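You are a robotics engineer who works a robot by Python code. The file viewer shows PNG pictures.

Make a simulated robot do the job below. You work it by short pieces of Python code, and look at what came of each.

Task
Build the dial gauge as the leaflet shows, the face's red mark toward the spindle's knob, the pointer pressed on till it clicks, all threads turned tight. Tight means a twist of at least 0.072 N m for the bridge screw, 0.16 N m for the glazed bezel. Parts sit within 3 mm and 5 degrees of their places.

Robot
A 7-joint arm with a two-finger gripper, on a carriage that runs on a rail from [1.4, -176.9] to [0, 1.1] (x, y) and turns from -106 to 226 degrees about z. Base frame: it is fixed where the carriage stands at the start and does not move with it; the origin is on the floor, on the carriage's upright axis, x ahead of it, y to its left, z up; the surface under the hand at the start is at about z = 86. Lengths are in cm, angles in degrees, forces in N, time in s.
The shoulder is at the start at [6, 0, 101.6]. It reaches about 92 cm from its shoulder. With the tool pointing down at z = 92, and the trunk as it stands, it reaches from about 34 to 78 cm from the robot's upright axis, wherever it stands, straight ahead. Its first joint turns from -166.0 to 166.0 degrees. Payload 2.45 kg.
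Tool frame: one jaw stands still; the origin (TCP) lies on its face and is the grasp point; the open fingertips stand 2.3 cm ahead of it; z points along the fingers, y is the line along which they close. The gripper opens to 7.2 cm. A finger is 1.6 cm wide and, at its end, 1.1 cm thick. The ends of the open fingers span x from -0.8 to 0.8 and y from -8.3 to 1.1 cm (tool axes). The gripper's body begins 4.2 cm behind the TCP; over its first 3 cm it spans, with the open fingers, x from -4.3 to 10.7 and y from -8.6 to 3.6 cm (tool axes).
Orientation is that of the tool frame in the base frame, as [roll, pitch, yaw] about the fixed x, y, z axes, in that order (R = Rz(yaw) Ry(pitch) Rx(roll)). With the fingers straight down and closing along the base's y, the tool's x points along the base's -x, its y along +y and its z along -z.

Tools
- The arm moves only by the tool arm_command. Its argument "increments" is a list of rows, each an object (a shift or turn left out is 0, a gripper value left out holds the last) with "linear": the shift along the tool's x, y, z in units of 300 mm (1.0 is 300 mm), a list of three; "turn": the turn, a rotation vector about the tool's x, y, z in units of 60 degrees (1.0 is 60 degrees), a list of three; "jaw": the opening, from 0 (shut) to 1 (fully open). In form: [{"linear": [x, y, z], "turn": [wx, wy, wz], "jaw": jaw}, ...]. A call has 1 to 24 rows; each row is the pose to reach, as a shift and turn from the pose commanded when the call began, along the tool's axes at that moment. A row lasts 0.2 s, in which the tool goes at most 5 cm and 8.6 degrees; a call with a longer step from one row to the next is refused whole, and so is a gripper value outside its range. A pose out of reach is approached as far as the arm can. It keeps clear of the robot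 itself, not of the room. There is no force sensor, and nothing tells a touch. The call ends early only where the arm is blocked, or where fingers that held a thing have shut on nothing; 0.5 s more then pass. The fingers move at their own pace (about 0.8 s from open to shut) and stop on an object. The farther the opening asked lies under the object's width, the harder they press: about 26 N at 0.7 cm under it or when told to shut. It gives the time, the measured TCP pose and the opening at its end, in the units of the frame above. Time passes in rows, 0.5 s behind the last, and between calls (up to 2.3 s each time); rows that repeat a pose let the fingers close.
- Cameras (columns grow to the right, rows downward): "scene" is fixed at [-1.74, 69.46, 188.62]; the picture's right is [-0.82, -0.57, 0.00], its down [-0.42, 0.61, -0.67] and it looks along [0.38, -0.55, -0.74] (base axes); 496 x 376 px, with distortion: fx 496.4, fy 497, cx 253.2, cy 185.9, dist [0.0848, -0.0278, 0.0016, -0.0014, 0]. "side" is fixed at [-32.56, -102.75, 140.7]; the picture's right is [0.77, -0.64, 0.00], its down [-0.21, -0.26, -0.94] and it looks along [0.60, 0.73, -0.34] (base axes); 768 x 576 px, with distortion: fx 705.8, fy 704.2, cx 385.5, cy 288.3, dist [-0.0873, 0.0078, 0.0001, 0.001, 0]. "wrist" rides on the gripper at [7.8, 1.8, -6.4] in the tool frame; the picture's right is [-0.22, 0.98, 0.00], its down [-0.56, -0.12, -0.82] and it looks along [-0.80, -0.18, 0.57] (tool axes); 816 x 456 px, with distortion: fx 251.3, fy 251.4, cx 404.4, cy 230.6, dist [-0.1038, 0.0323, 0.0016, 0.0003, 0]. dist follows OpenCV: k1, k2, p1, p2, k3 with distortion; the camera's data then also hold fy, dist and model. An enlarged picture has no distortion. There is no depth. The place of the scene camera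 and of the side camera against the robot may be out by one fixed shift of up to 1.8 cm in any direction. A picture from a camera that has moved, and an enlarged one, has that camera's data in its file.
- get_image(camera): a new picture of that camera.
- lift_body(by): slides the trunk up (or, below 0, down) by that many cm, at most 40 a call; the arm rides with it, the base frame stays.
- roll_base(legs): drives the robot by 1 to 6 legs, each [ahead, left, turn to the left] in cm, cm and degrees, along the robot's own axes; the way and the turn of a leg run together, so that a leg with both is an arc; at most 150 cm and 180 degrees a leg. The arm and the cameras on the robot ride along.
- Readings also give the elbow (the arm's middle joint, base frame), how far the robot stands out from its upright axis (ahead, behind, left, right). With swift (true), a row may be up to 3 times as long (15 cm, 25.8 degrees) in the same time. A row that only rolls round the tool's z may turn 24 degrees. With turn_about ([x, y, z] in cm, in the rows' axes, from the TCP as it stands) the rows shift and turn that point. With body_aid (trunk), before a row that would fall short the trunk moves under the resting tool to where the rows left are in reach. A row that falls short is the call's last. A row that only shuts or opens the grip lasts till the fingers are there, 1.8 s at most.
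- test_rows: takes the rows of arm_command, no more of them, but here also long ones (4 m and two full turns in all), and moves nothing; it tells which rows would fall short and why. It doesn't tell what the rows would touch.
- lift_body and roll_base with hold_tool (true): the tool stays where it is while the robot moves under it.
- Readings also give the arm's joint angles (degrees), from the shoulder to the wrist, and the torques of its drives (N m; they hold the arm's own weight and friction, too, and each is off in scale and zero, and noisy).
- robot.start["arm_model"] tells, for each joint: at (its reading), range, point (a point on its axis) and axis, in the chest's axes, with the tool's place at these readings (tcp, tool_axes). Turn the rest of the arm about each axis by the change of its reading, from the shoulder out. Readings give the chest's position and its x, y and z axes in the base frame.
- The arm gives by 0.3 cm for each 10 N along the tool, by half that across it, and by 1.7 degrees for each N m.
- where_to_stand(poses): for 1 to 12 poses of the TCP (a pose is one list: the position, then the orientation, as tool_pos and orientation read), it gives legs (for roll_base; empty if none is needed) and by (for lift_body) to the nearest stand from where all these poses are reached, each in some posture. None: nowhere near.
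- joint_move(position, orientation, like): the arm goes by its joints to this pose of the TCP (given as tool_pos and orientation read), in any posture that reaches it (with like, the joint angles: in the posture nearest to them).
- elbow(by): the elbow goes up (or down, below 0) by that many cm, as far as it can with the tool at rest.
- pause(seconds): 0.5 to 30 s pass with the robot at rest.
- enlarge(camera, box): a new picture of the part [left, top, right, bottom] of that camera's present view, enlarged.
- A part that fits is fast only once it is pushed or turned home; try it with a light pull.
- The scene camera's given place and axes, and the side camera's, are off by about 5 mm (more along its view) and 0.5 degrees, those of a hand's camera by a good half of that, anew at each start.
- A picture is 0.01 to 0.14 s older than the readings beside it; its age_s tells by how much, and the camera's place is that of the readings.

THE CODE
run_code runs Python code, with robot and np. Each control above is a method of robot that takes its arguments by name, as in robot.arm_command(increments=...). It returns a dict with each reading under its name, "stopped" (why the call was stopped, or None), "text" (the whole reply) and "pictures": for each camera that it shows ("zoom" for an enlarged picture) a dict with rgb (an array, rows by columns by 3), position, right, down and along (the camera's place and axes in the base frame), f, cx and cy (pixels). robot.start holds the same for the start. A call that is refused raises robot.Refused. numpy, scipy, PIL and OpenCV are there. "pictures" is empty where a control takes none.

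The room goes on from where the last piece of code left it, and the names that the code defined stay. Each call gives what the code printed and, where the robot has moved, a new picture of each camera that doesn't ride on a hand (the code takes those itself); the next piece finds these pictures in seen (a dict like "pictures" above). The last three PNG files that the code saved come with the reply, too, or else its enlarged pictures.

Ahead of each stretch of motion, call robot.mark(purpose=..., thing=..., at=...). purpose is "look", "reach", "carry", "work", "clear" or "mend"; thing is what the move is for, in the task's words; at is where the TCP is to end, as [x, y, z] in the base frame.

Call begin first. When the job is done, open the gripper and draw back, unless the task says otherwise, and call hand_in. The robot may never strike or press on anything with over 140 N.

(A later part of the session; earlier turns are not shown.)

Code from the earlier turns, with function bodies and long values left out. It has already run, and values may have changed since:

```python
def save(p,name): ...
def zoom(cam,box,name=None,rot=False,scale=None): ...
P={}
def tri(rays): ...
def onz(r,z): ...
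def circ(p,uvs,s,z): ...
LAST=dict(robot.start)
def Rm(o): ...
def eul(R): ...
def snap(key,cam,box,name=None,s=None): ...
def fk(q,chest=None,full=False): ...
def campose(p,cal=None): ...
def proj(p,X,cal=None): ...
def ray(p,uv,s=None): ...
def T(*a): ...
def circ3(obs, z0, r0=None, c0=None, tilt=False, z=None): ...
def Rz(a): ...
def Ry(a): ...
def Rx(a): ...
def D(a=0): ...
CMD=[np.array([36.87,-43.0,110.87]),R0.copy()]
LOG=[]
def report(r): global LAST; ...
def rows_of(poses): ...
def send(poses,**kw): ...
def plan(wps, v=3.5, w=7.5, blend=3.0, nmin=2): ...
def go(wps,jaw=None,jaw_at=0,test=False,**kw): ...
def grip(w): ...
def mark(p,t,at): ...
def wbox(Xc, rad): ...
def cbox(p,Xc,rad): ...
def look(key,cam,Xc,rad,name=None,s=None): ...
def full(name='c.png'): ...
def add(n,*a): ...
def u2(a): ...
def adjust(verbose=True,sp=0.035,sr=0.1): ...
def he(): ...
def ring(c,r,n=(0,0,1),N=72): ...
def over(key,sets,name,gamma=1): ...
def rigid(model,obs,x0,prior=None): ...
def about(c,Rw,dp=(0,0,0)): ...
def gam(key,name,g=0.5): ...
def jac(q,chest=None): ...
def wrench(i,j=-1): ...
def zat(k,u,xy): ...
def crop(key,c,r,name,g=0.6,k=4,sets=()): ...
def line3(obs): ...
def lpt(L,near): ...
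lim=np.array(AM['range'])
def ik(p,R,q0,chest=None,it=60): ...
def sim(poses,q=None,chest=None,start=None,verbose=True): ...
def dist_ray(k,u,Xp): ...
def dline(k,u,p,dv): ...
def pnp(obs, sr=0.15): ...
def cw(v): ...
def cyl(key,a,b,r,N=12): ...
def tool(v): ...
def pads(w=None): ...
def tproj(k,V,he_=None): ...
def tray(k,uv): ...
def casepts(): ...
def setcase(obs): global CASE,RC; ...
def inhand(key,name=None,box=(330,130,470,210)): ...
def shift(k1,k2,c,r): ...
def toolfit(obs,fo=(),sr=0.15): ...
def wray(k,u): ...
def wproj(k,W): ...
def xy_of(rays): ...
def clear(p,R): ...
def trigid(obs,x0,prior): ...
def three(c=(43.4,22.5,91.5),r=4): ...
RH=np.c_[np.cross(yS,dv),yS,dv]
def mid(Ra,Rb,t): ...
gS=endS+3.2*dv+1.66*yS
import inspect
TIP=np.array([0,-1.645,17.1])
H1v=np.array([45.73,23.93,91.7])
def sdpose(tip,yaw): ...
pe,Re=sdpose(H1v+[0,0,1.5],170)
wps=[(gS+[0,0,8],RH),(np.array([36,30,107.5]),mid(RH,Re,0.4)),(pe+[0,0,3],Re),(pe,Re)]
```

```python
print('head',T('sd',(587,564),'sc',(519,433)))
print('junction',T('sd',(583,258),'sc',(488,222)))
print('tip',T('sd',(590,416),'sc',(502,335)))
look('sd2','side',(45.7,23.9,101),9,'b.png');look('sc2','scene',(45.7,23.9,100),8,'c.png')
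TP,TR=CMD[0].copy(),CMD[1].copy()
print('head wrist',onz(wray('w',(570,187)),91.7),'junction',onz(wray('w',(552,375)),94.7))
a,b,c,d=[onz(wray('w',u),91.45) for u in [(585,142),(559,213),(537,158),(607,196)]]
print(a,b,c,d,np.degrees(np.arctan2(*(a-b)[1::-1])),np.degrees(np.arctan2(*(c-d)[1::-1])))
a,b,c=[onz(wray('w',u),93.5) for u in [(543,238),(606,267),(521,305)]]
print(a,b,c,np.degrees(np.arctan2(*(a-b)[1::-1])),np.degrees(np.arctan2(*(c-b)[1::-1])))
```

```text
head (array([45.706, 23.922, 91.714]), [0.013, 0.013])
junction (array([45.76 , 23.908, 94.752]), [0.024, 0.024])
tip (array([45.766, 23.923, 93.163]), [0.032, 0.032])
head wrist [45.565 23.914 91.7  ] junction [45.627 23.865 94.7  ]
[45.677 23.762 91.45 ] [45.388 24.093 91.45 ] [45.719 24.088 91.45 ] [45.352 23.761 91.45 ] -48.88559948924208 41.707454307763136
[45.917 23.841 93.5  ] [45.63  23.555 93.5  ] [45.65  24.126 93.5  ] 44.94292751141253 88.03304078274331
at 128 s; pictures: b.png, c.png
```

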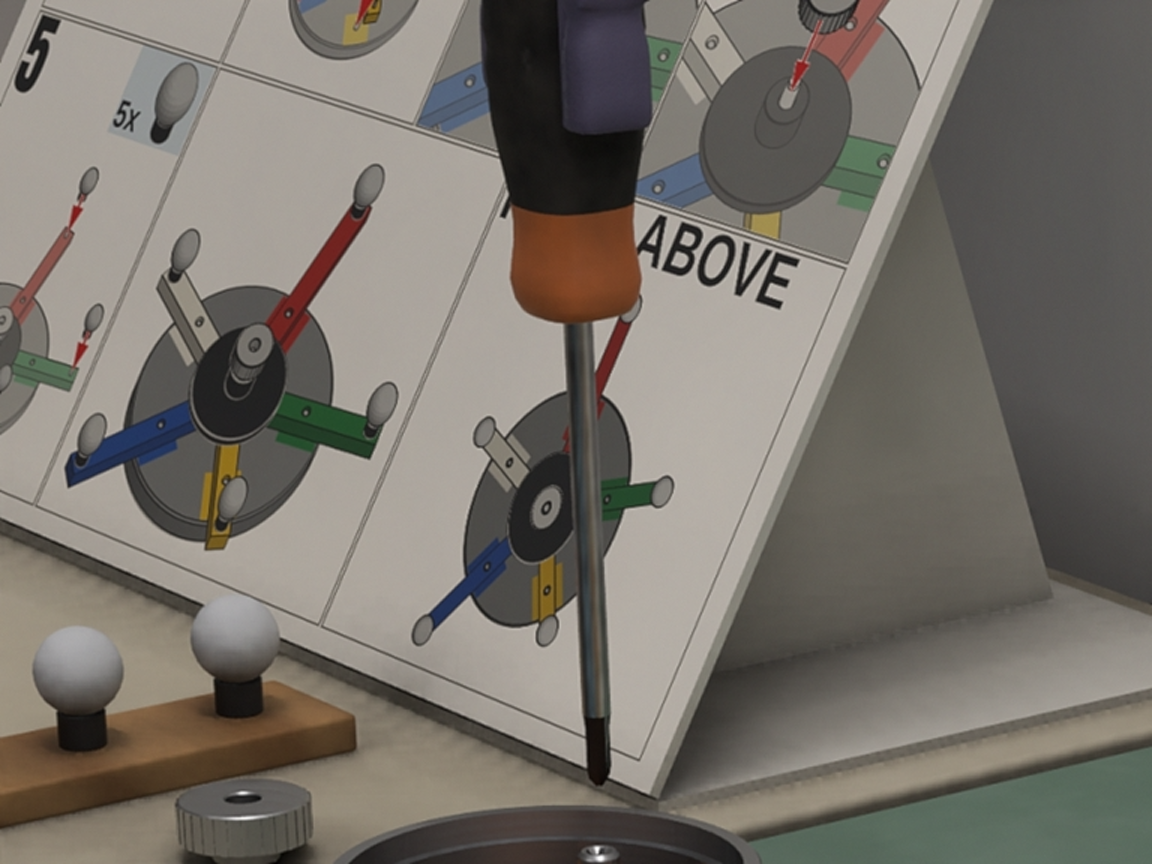

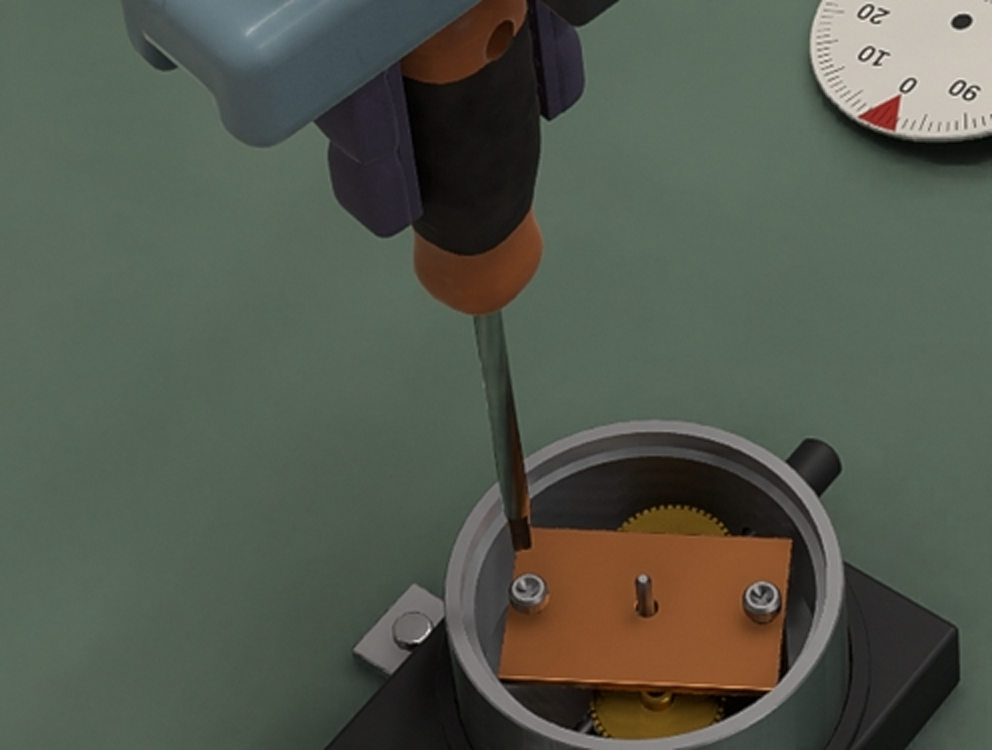

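```python
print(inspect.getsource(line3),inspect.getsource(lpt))
def planeof(k,u1,u2):
    o,d1=ray(k,u1);_,d2=ray(k,u2);n=np.cross(d1,d2);n/=np.linalg.norm(n);return n,n@o
n1,c1=planeof('sd2',(578.5,328),(596.3,712));n2,c2=planeof('sc2',(487,318),(517,510))
for z in (93.16,94.7,103,110.3): print(np.linalg.solve([n1,n2,[0,0,1]],[c1,c2,z]))
print(CMD[0]+CMD[1]@[0,-1.645,0])
o,d=tray('w',(552,375));print('junction in tool',o+d*(15.6-o[2])/d[2])
o,d=tray('w',(563.5,286));print('blade centre in tool',o+d*(16.85-o[2])/d[2])
print('tip by cmd',CMD[1].T@(np.array([45.766,23.923,93.163])-CMD[0]))
```

```text
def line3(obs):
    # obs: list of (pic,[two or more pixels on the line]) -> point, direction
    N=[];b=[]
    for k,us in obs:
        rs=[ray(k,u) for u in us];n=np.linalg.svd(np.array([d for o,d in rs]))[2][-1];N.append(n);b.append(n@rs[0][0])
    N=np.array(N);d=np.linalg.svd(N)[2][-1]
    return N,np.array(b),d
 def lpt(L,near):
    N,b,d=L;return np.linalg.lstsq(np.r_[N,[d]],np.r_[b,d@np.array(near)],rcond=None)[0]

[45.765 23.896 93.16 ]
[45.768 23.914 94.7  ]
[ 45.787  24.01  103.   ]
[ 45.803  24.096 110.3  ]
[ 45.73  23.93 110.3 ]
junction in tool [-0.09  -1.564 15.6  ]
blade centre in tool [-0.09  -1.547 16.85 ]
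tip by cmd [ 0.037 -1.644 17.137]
at 128 s; pictures: none, as the robot has not moved
```

```python
TIP=np.array([-0.06,-1.54,17.14])
tipc=lambda:CMD[0]+CMD[1]@TIP
YAW=[170.]
def sdgo(wps,v=2.0,w=22.,nmin=2,jaw=None):
    # wps: (tip position, yaw); the tip moves on straight lines while the hand rolls round the shaft
    W=[(tipc(),YAW[0])]+[(np.array(p,float),y) for p,y in wps]
    c=[max(np.linalg.norm(b[0]-a[0])/v,abs(b[1]-a[1])/w,0.6) for a,b in zip(W,W[1:])]
    S=np.r_[0,np.cumsum(c)];n=nmin
    while True:
        k=np.arange(n);sp=np.minimum(1,np.minimum((k+1)/2.,(n-k)/2.5))
        if sp.sum()>=S[-1]:break
        n+=1
    ss=np.cumsum(sp)/sp.sum()*S[-1]
    ps=[(np.array([np.interp(s,S,[a[0][i] for a in W]) for i in range(3)]),np.interp(s,S,[a[1] for a in W])) for s in ss]
    return sdsend(ps)
def sdrows(ps):
    t0=tipc()
    return [{'linear':[float(v) for v in CMD[1].T@(p-t0)/30],'turn':[0.,0.,float((YAW[0]-y)/60)]} for p,y in ps]
def sdsend(ps):
    for i in range(0,len(ps),24):
        q=ps[i:i+24]
        r=robot.arm_command(increments=sdrows(q),turn_about=[float(v) for v in TIP])
        YAW[0]=q[-1][1];CMD[0],CMD[1]=sdpose(*q[-1]);report(r)
        if r['stopped']: print(r['text']); raise RuntimeError('stopped')
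    return r
t0=tipc();print(t0)
A1=t0+np.array([-0.05,0.04,91.714-93.163])   # commanded tip that puts the real tip level with the head's top
mark('carry','screwdriver',sdpose(A1+[0,0,0.3],123.5)[0])
sdgo([(A1+[0,0,0.3],123.5)],w=18)
def sdlook(H=H1v):
    snap('w','wrist',(350,45,430,90),'a.png')
    look('sd','side',H+[0,0,0.5],2.5,'b.png');look('sc','scene',H+[0,0,0.3],2.5,'c.png')
sdlook()
```

```text
[45.653 23.837 93.16 ]
Traceback (most recent call last):
  File "code91", line 30, in <module>
    sdgo([(A1+[0,0,0.3],123.5)],w=18)
    ~~~~^^^^^^^^^^^^^^^^^^^^^^^^^^^^^
  File "code91", line 16, in sdgo
    return sdsend(ps)
  File "code91", line 23, in sdsend
    r=robot.arm_command(increments=sdrows(q),turn_about=[float(v) for v in TIP])
Refused: row 2 steps farther than a row can; nothing moved
at 128 s; pictures: scene, side
```

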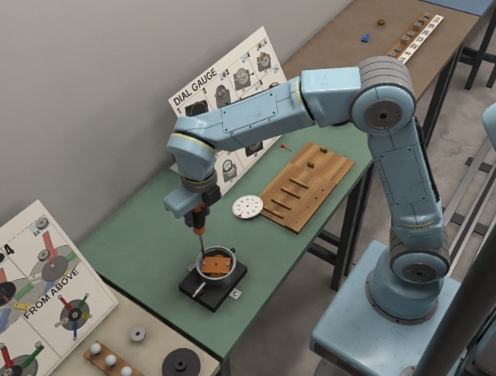

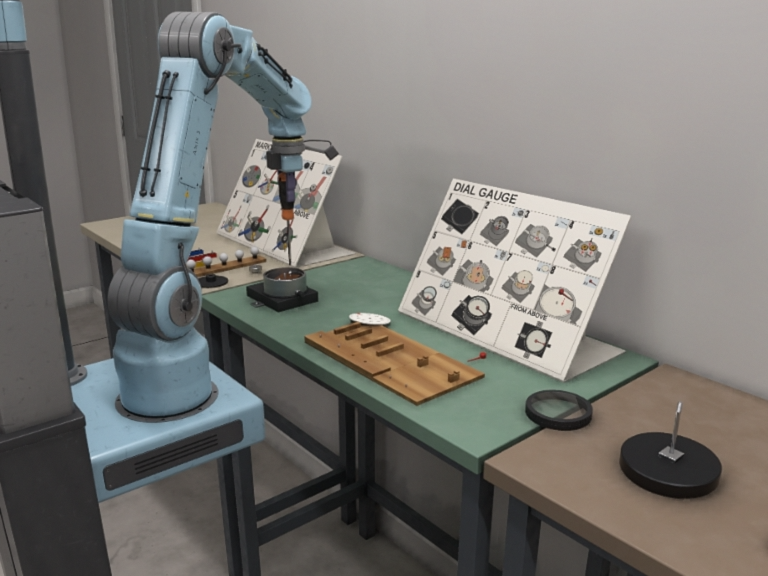

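```python
sdgo([(A1+[0,0,0.3],123.5)],w=8.4)
def sdlook(H=H1v):
    snap('w','wrist',(350,45,430,90),'a.png')
    look('sd','side',H+[0,0,0.5],2.5,'b.png');look('sc','scene',H+[0,0,0.3],2.5,'c.png')
sdlook()
```

```text
t 129.6 pos [ 44.21  22.91 109.24] err [-0.14 -0.07  0.09] rot [0.03 0.14 0.1 ] w 3.29 
   q [-29.8, 15.4, 1.4, 103.5, -20.3, 72.0, -112.3] tau [-0.48, -21.01, 0.67, -11.74, 0.07, -0.07, -0.18] chest [0.05, -0.01, 101.59]
at 130 s; pictures: scene, side, a.png, b.png, c.png
```

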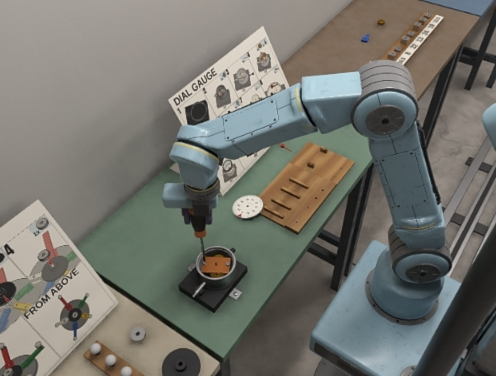

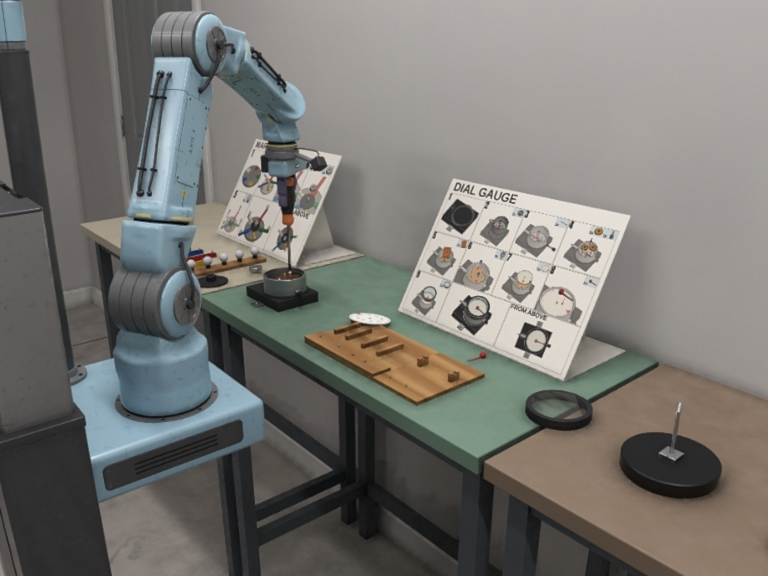

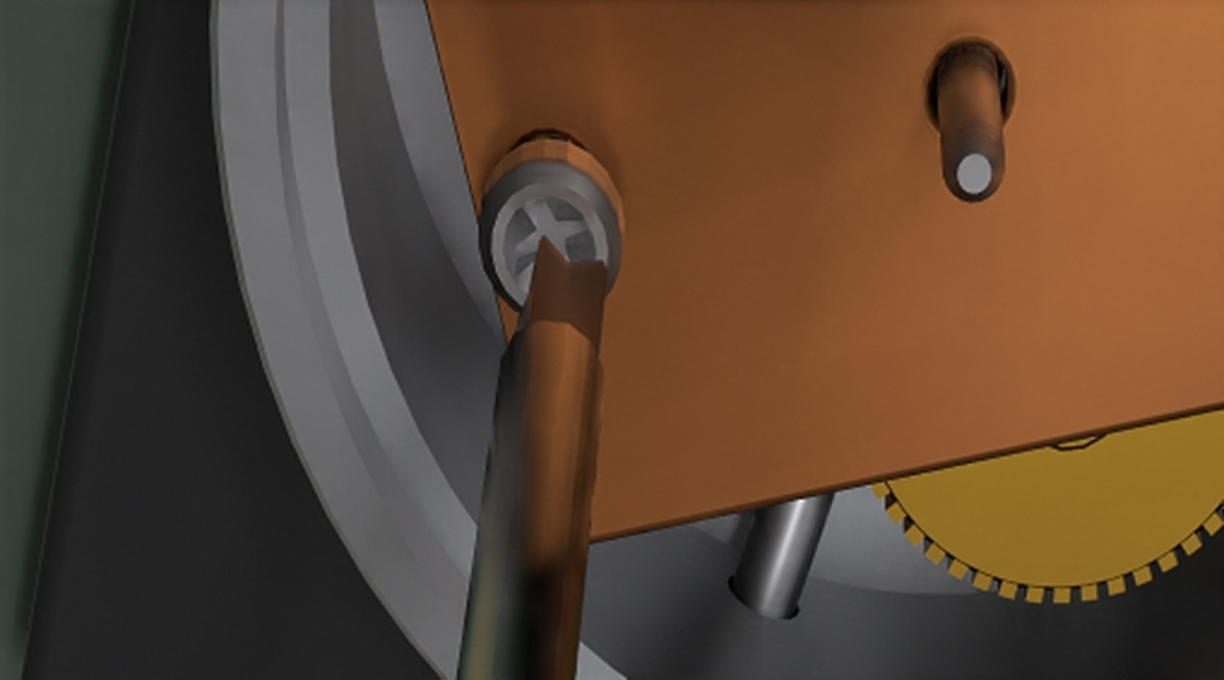

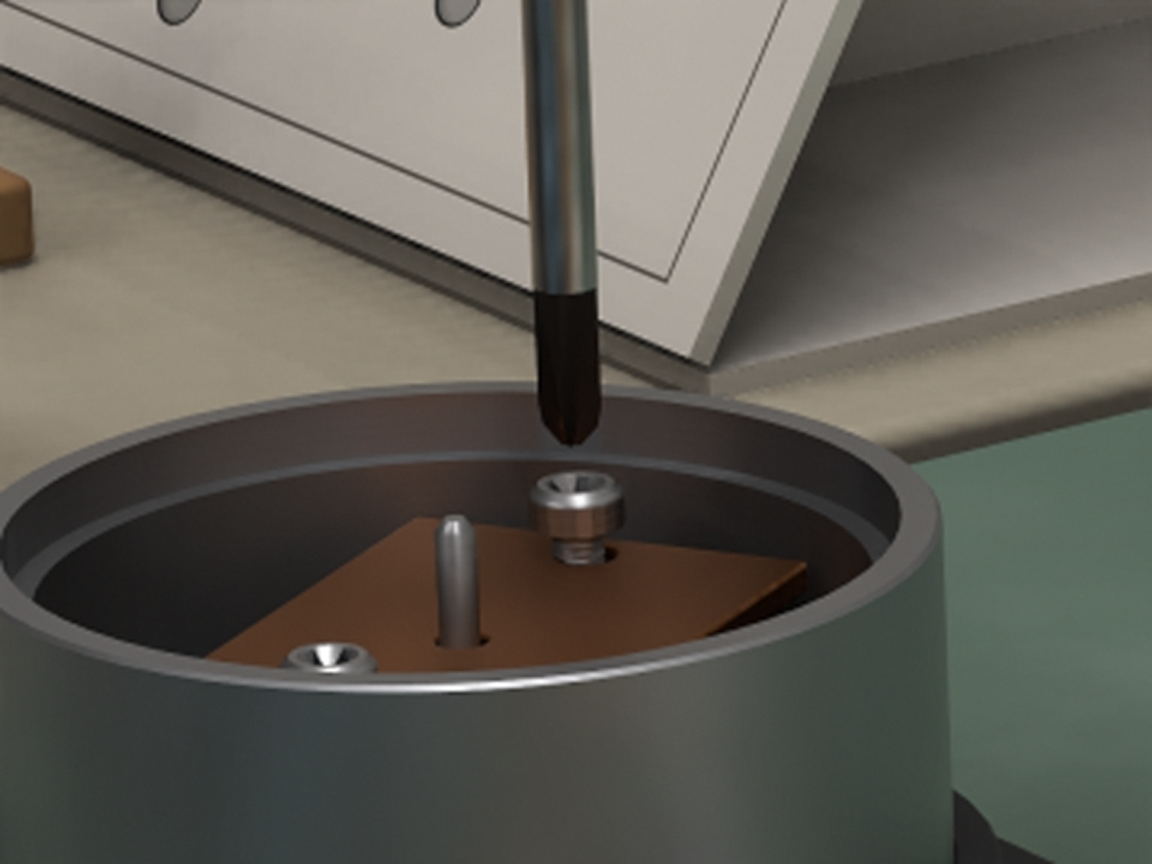

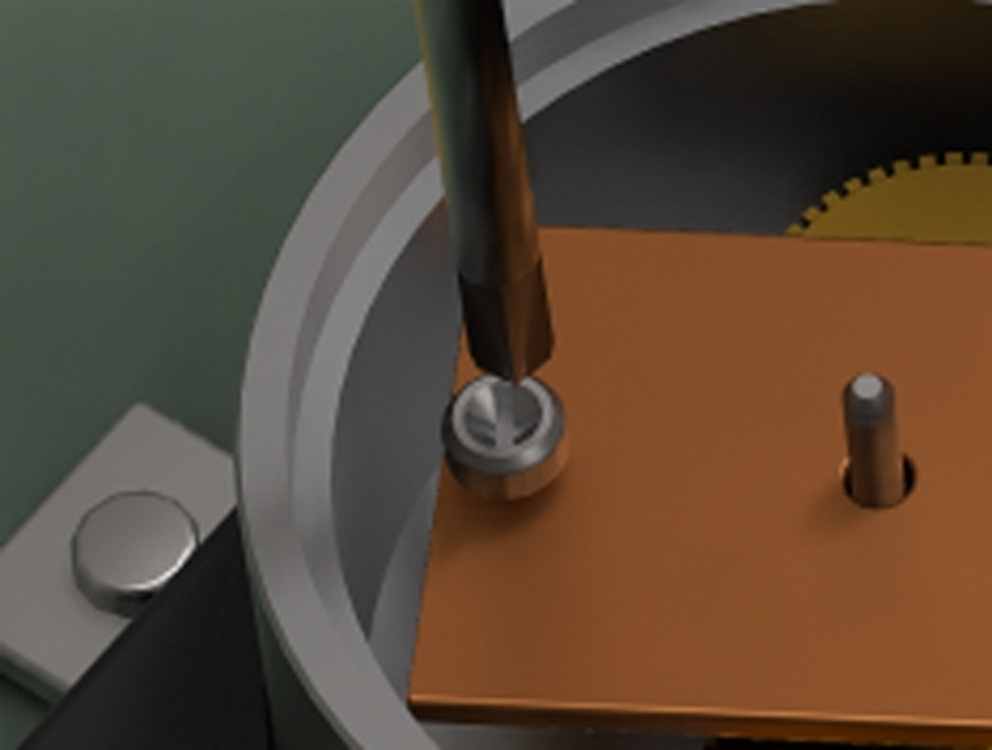

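```python
print('head',T('sd',(576,485),'sc',(502,413)))
print('tip',T('sd',(571,444),'sc',(513,368)))
def wt(u,z):
    o,d=tray('w',u);return o+d*(z-o[2])/d[2]
h=wt((550,244),17.14+0.38);print(h,CMD[1]@(h-[-0.09,-1.545,17.52]))
```

```text
head (array([45.725, 23.943, 91.698]), [0.013, 0.013])
tip (array([45.646, 23.836, 92.17 ]), [0.038, 0.038])
[-0.079 -1.662 17.52 ] [0.103 0.055 0.   ]
at 130 s; pictures: none, as the robot has not moved
```

```python
A1=tipc()+np.array([0.075,0.045,-0.38])
i0=len(LOG)-1
mark('work','bridge screw',sdpose(A1+[0,0,-0.4],123.5)[0])
sdsend([(A1+[0,0,0.2],123.5),(A1+[0,0,0.0],123.5),(A1+[0,0,-0.2],123.5),(A1+[0,0,-0.4],123.5)])
print(wrench(i0))
sdlook()
```

```text
t 130.6 pos [ 44.49  22.92 108.63] err [ 0.06 -0.1   0.26] rot [0.03 0.14 0.2 ] w 3.29 
   q [-29.6, 15.9, 1.5, 104.0, -19.7, 70.8, -112.2] tau [-0.67, -18.95, 0.8, -9.16, 0.02, -0.19, -0.02] chest [0.04, -0.02, 101.6]
[ 4.09  1.42  7.43 -0.23  0.98  0.16]
at 131 s; pictures: scene, side, a.png, b.png, c.png
```

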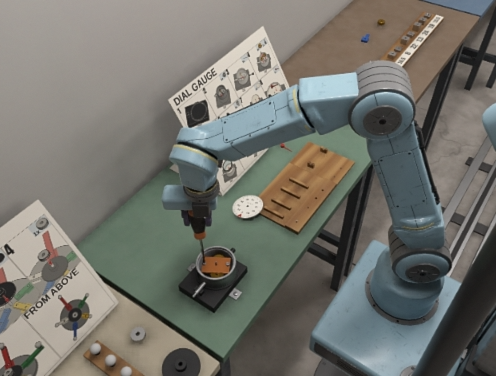

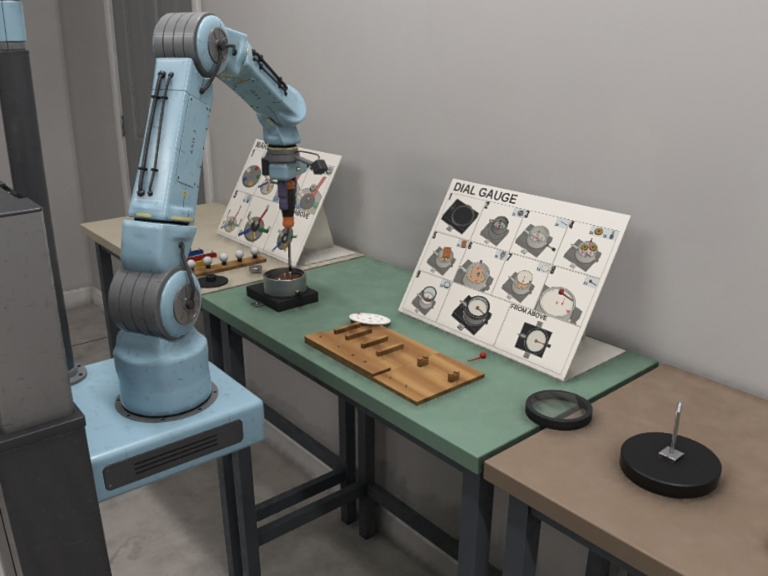

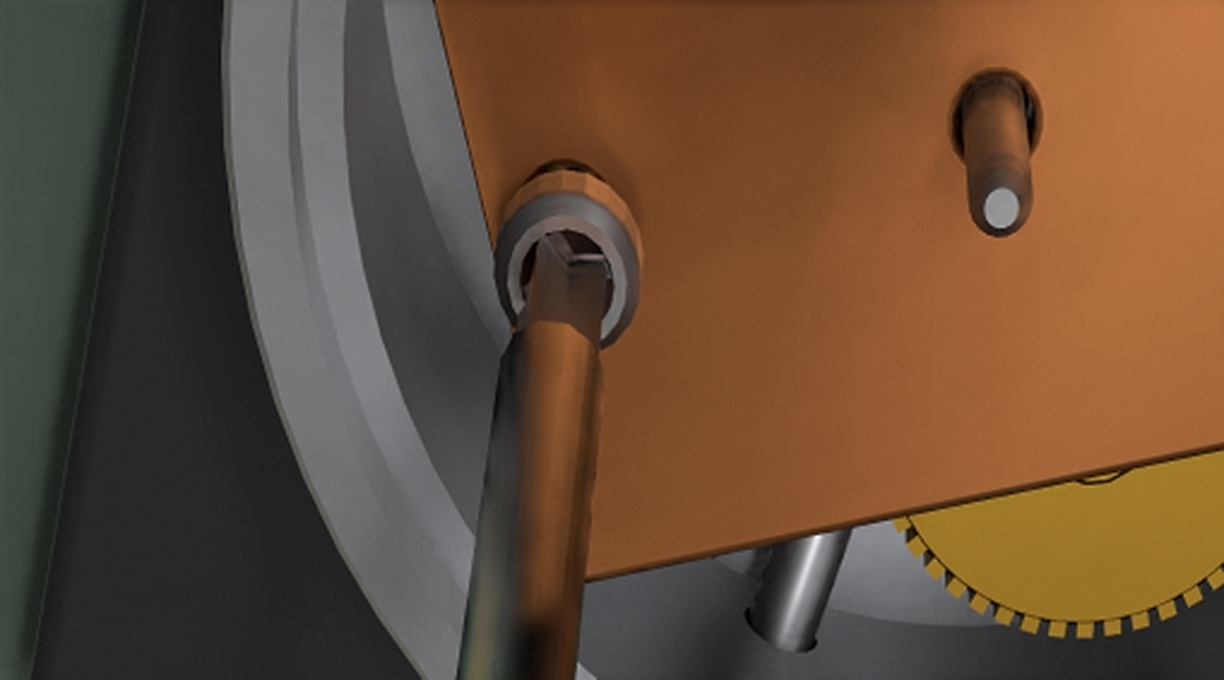

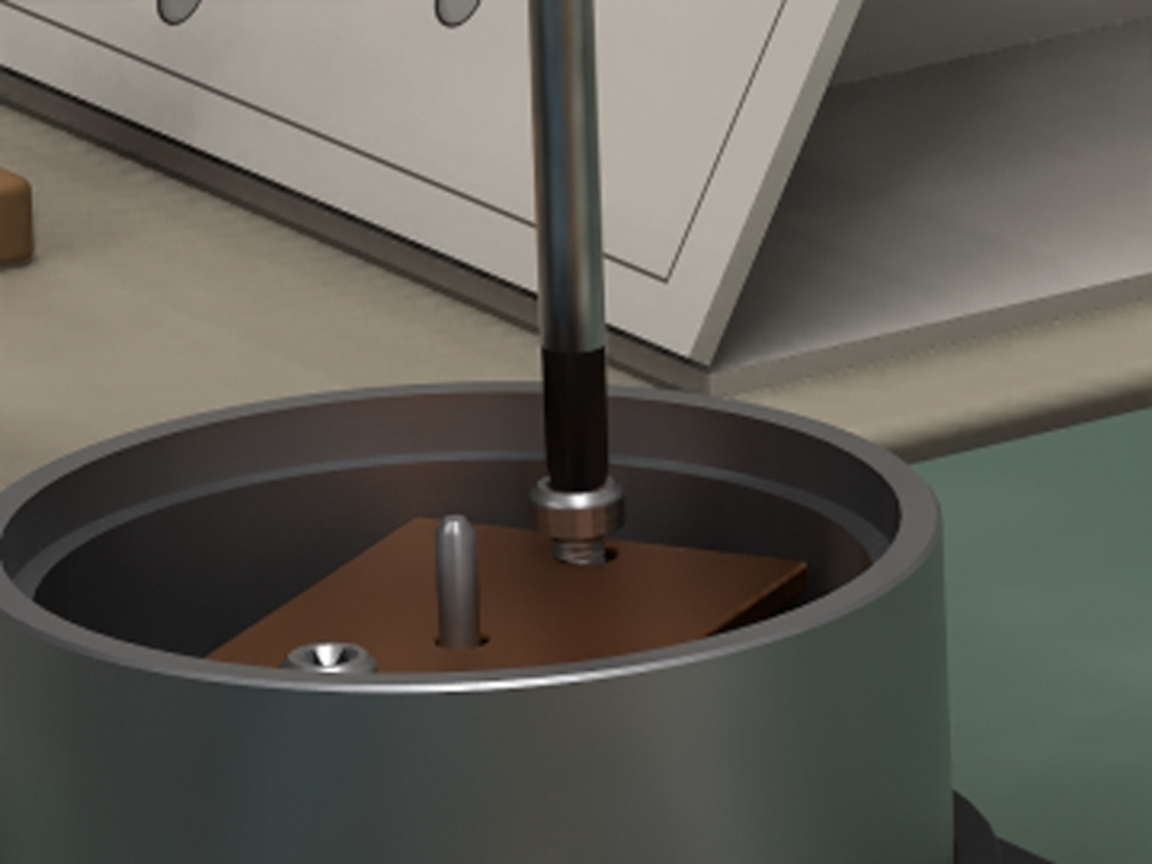

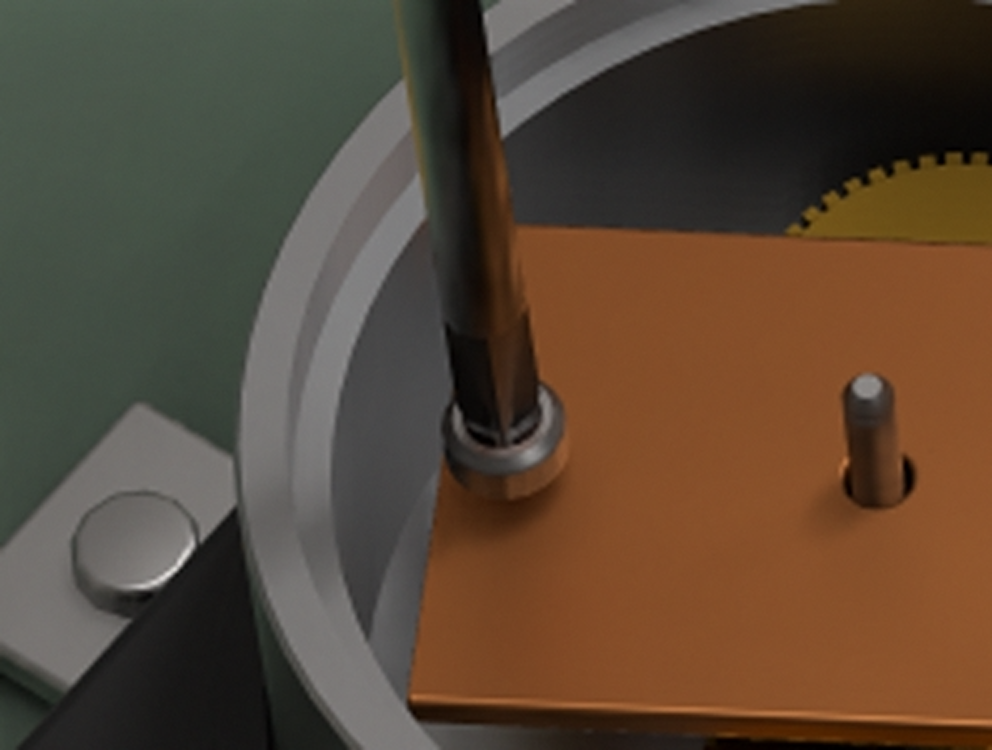

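```python
def sdturn(deg,w=15.):
    n=1
    while True:
        k=np.arange(n);sp=np.minimum(1,np.minimum((k+1)/2.,(n-k)/2.))
        if sp.sum()*w>=abs(deg):break
        n+=1
    a=np.cumsum(sp)/sp.sum()*deg
    assert n<=24
    t=tipc()
    r=robot.arm_command(increments=[{'turn':[0.,0.,float(x/60)]} for x in a],turn_about=[float(v) for v in TIP])
    YAW[0]-=deg;CMD[0],CMD[1]=sdpose(t,YAW[0]);report(r)
    if r['stopped']: print(r['text']); raise RuntimeError('stopped')
P['sd_0']=P['sd']
mark('work','bridge screw',sdpose(tipc(),YAW[0]-135)[0])
sdturn(135)
print(wrench(i0))
sdlook()
```

```text
Traceback (most recent call last):
  File "code95", line 16, in <module>
    sdturn(135)
    ~~~~~~^^^^^
  File "code95", line 11, in sdturn
    r=robot.arm_command(increments=[{'turn':[0.,0.,float(x/60)]} for x in a],turn_about=[float(v) for v in TIP])
Refused: row 2 steps farther than a row can; nothing moved
at 131 s; pictures: scene, side
```

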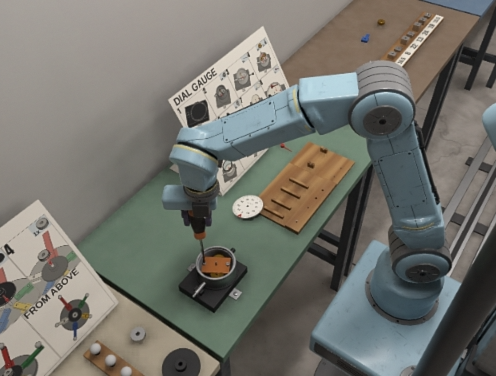

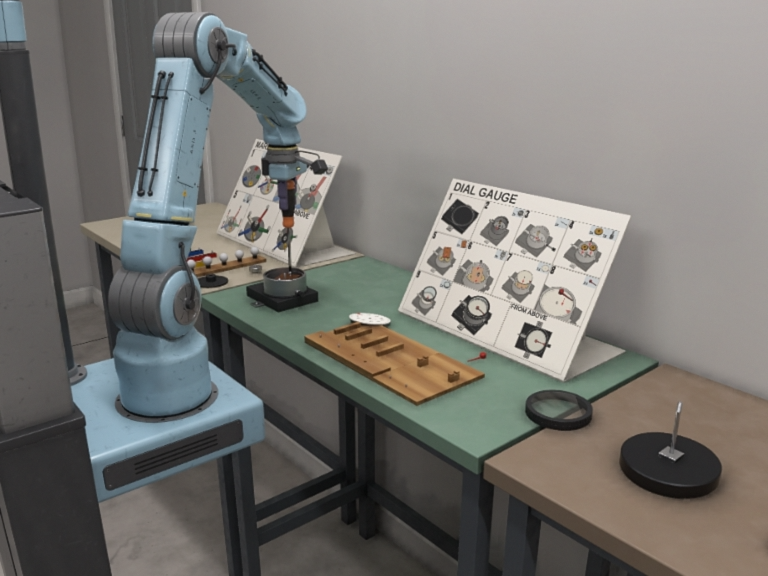

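```python
def sdturn(deg,dz=0,w=8.45):
    t=tipc();y=YAW[0];n=int(np.ceil(abs(deg)/w+1));sp=np.ones(n);sp[0]=sp[-1]=.5;f=np.cumsum(sp)/sp.sum()
    return sdsend([(t+[0,0,dz*x],y-deg*x) for x in f])
sdturn(135,-0.04)
print(wrench(i0))
sdlook()
```

```text
t 134.7 pos [ 45.86  25.36 108.5 ] err [-0.07 -0.08  0.17] rot [-0.02 -0.1  -0.  ] w 3.29 
   q [-51.5, 20.6, -25.0, 99.1, -10.9, 73.4, 14.5] tau [-0.59, -19.91, -0.78, -8.92, -0.19, 0.06, -0.06] chest [-0.05, -0.03, 101.49]
[ 4.93  5.59  5.37 -0.58  0.85  0.12]
at 135 s; pictures: scene, side, a.png, b.png, c.png
```

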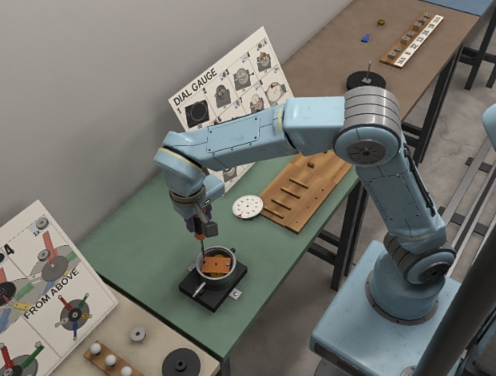

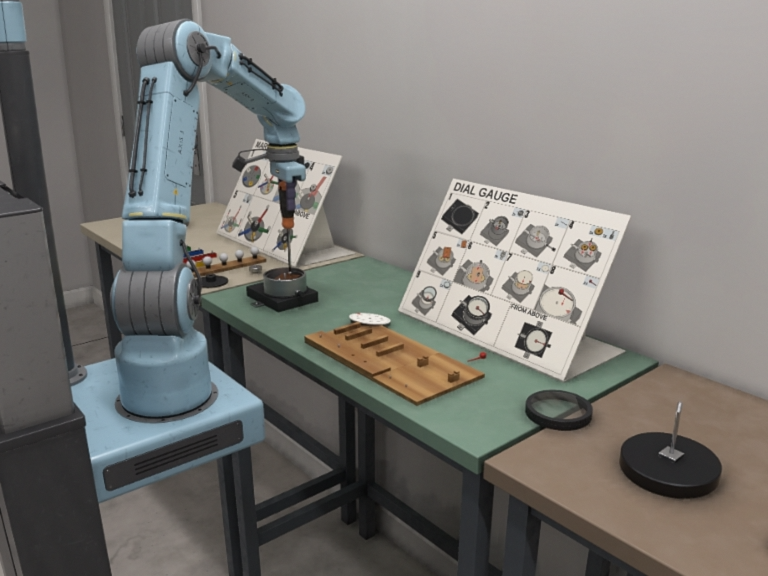

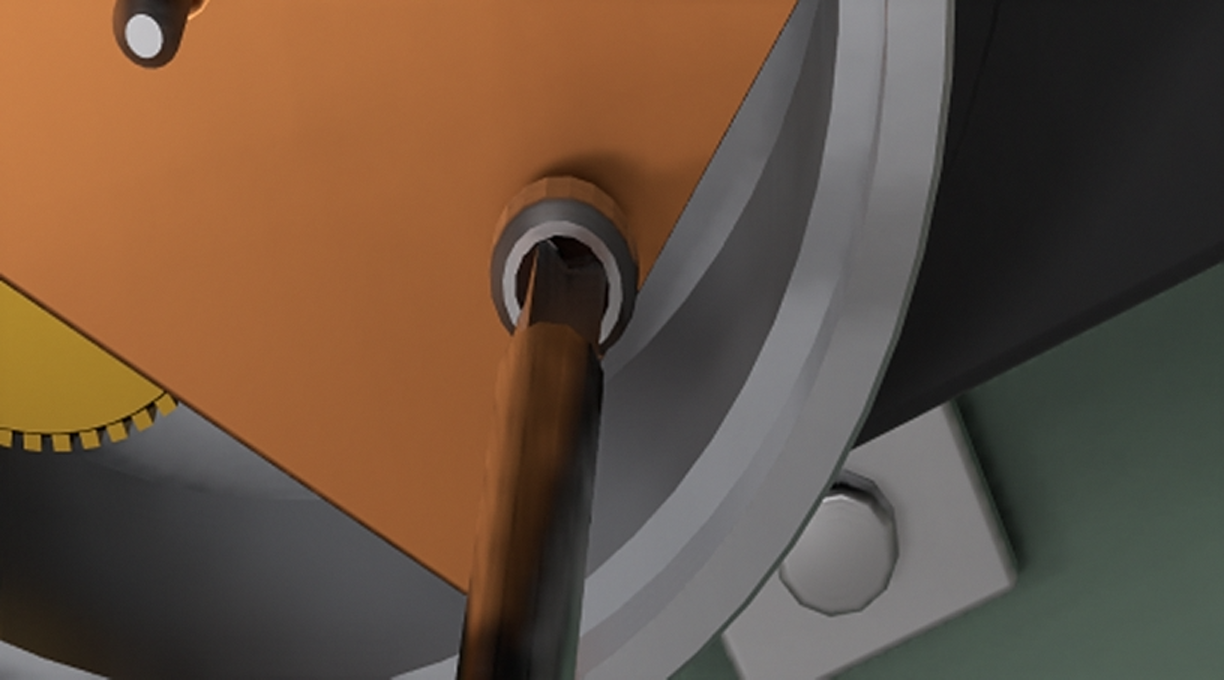

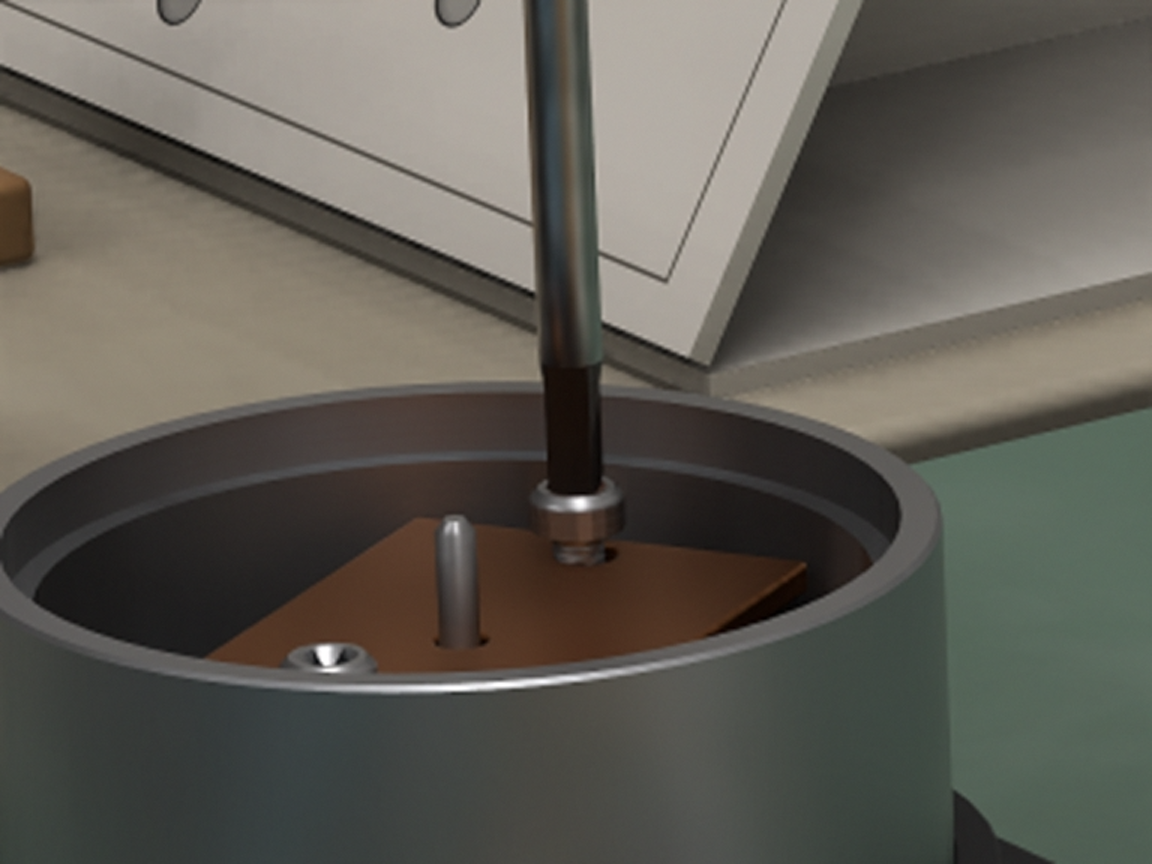

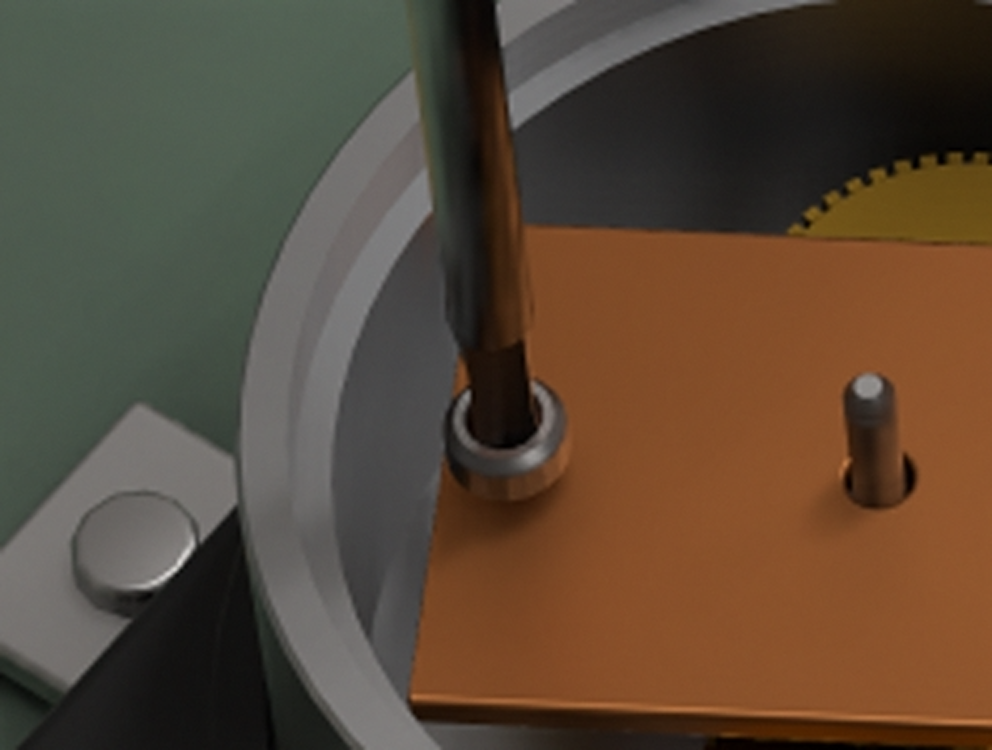

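```python
def allow(): print([l for l in LAST['text'].split('\n') if 'allow' in l])
allow()
def sdtest(deg):
    t=tipc();ps=[sdpose(t,YAW[0]-x) for x in np.linspace(0,deg,21)[1:]]
    print(deg,robot.test_rows(increments=rows_of(ps))['text'])
for d_ in (160,170,180,190): sdtest(d_)
```

```text
["joints allow a turn about the tool's z of: [260.0, -200.0]"]
160 every row is in reach
170 every row is in reach
180 every row is in reach
190 every row is in reach
at 135 s; pictures: scene, side
```

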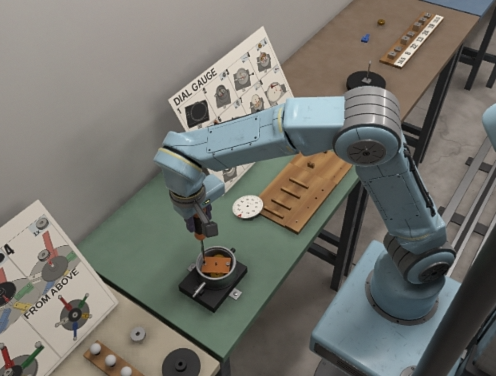

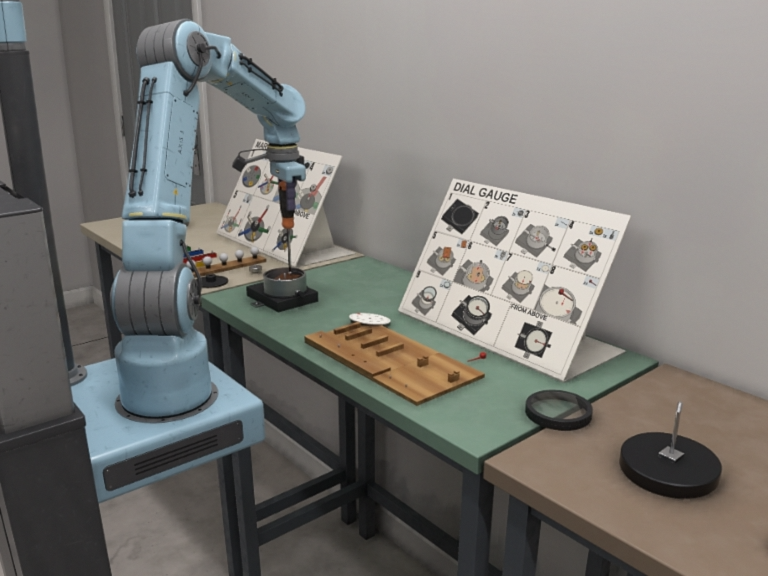

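```python
mark('work','bridge screw',sdpose(tipc(),YAW[0]-170)[0])
sdturn(170,-0.08)
print(wrench(i0));allow()
sdlook()
```

```text
t 139.5 pos [ 45.57  22.39 108.46] err [-0.13  0.01  0.21] rot [-0.2 -0.1  0.2] w 3.29 
   q [-79.5, 34.4, -74.0, 102.6, 10.8, 83.7, 152.9] tau [-0.01, -16.87, -2.33, -9.12, 0.37, 0.05, 0.02] chest [-0.04, -0.04, 101.5]
[ 0.34  5.83  6.03 -1.18  0.27  0.26]
["joints allow a turn about the tool's z of: [100.0, -360.0]"]
at 139 s; pictures: scene, side, a.png, b.png, c.png
```

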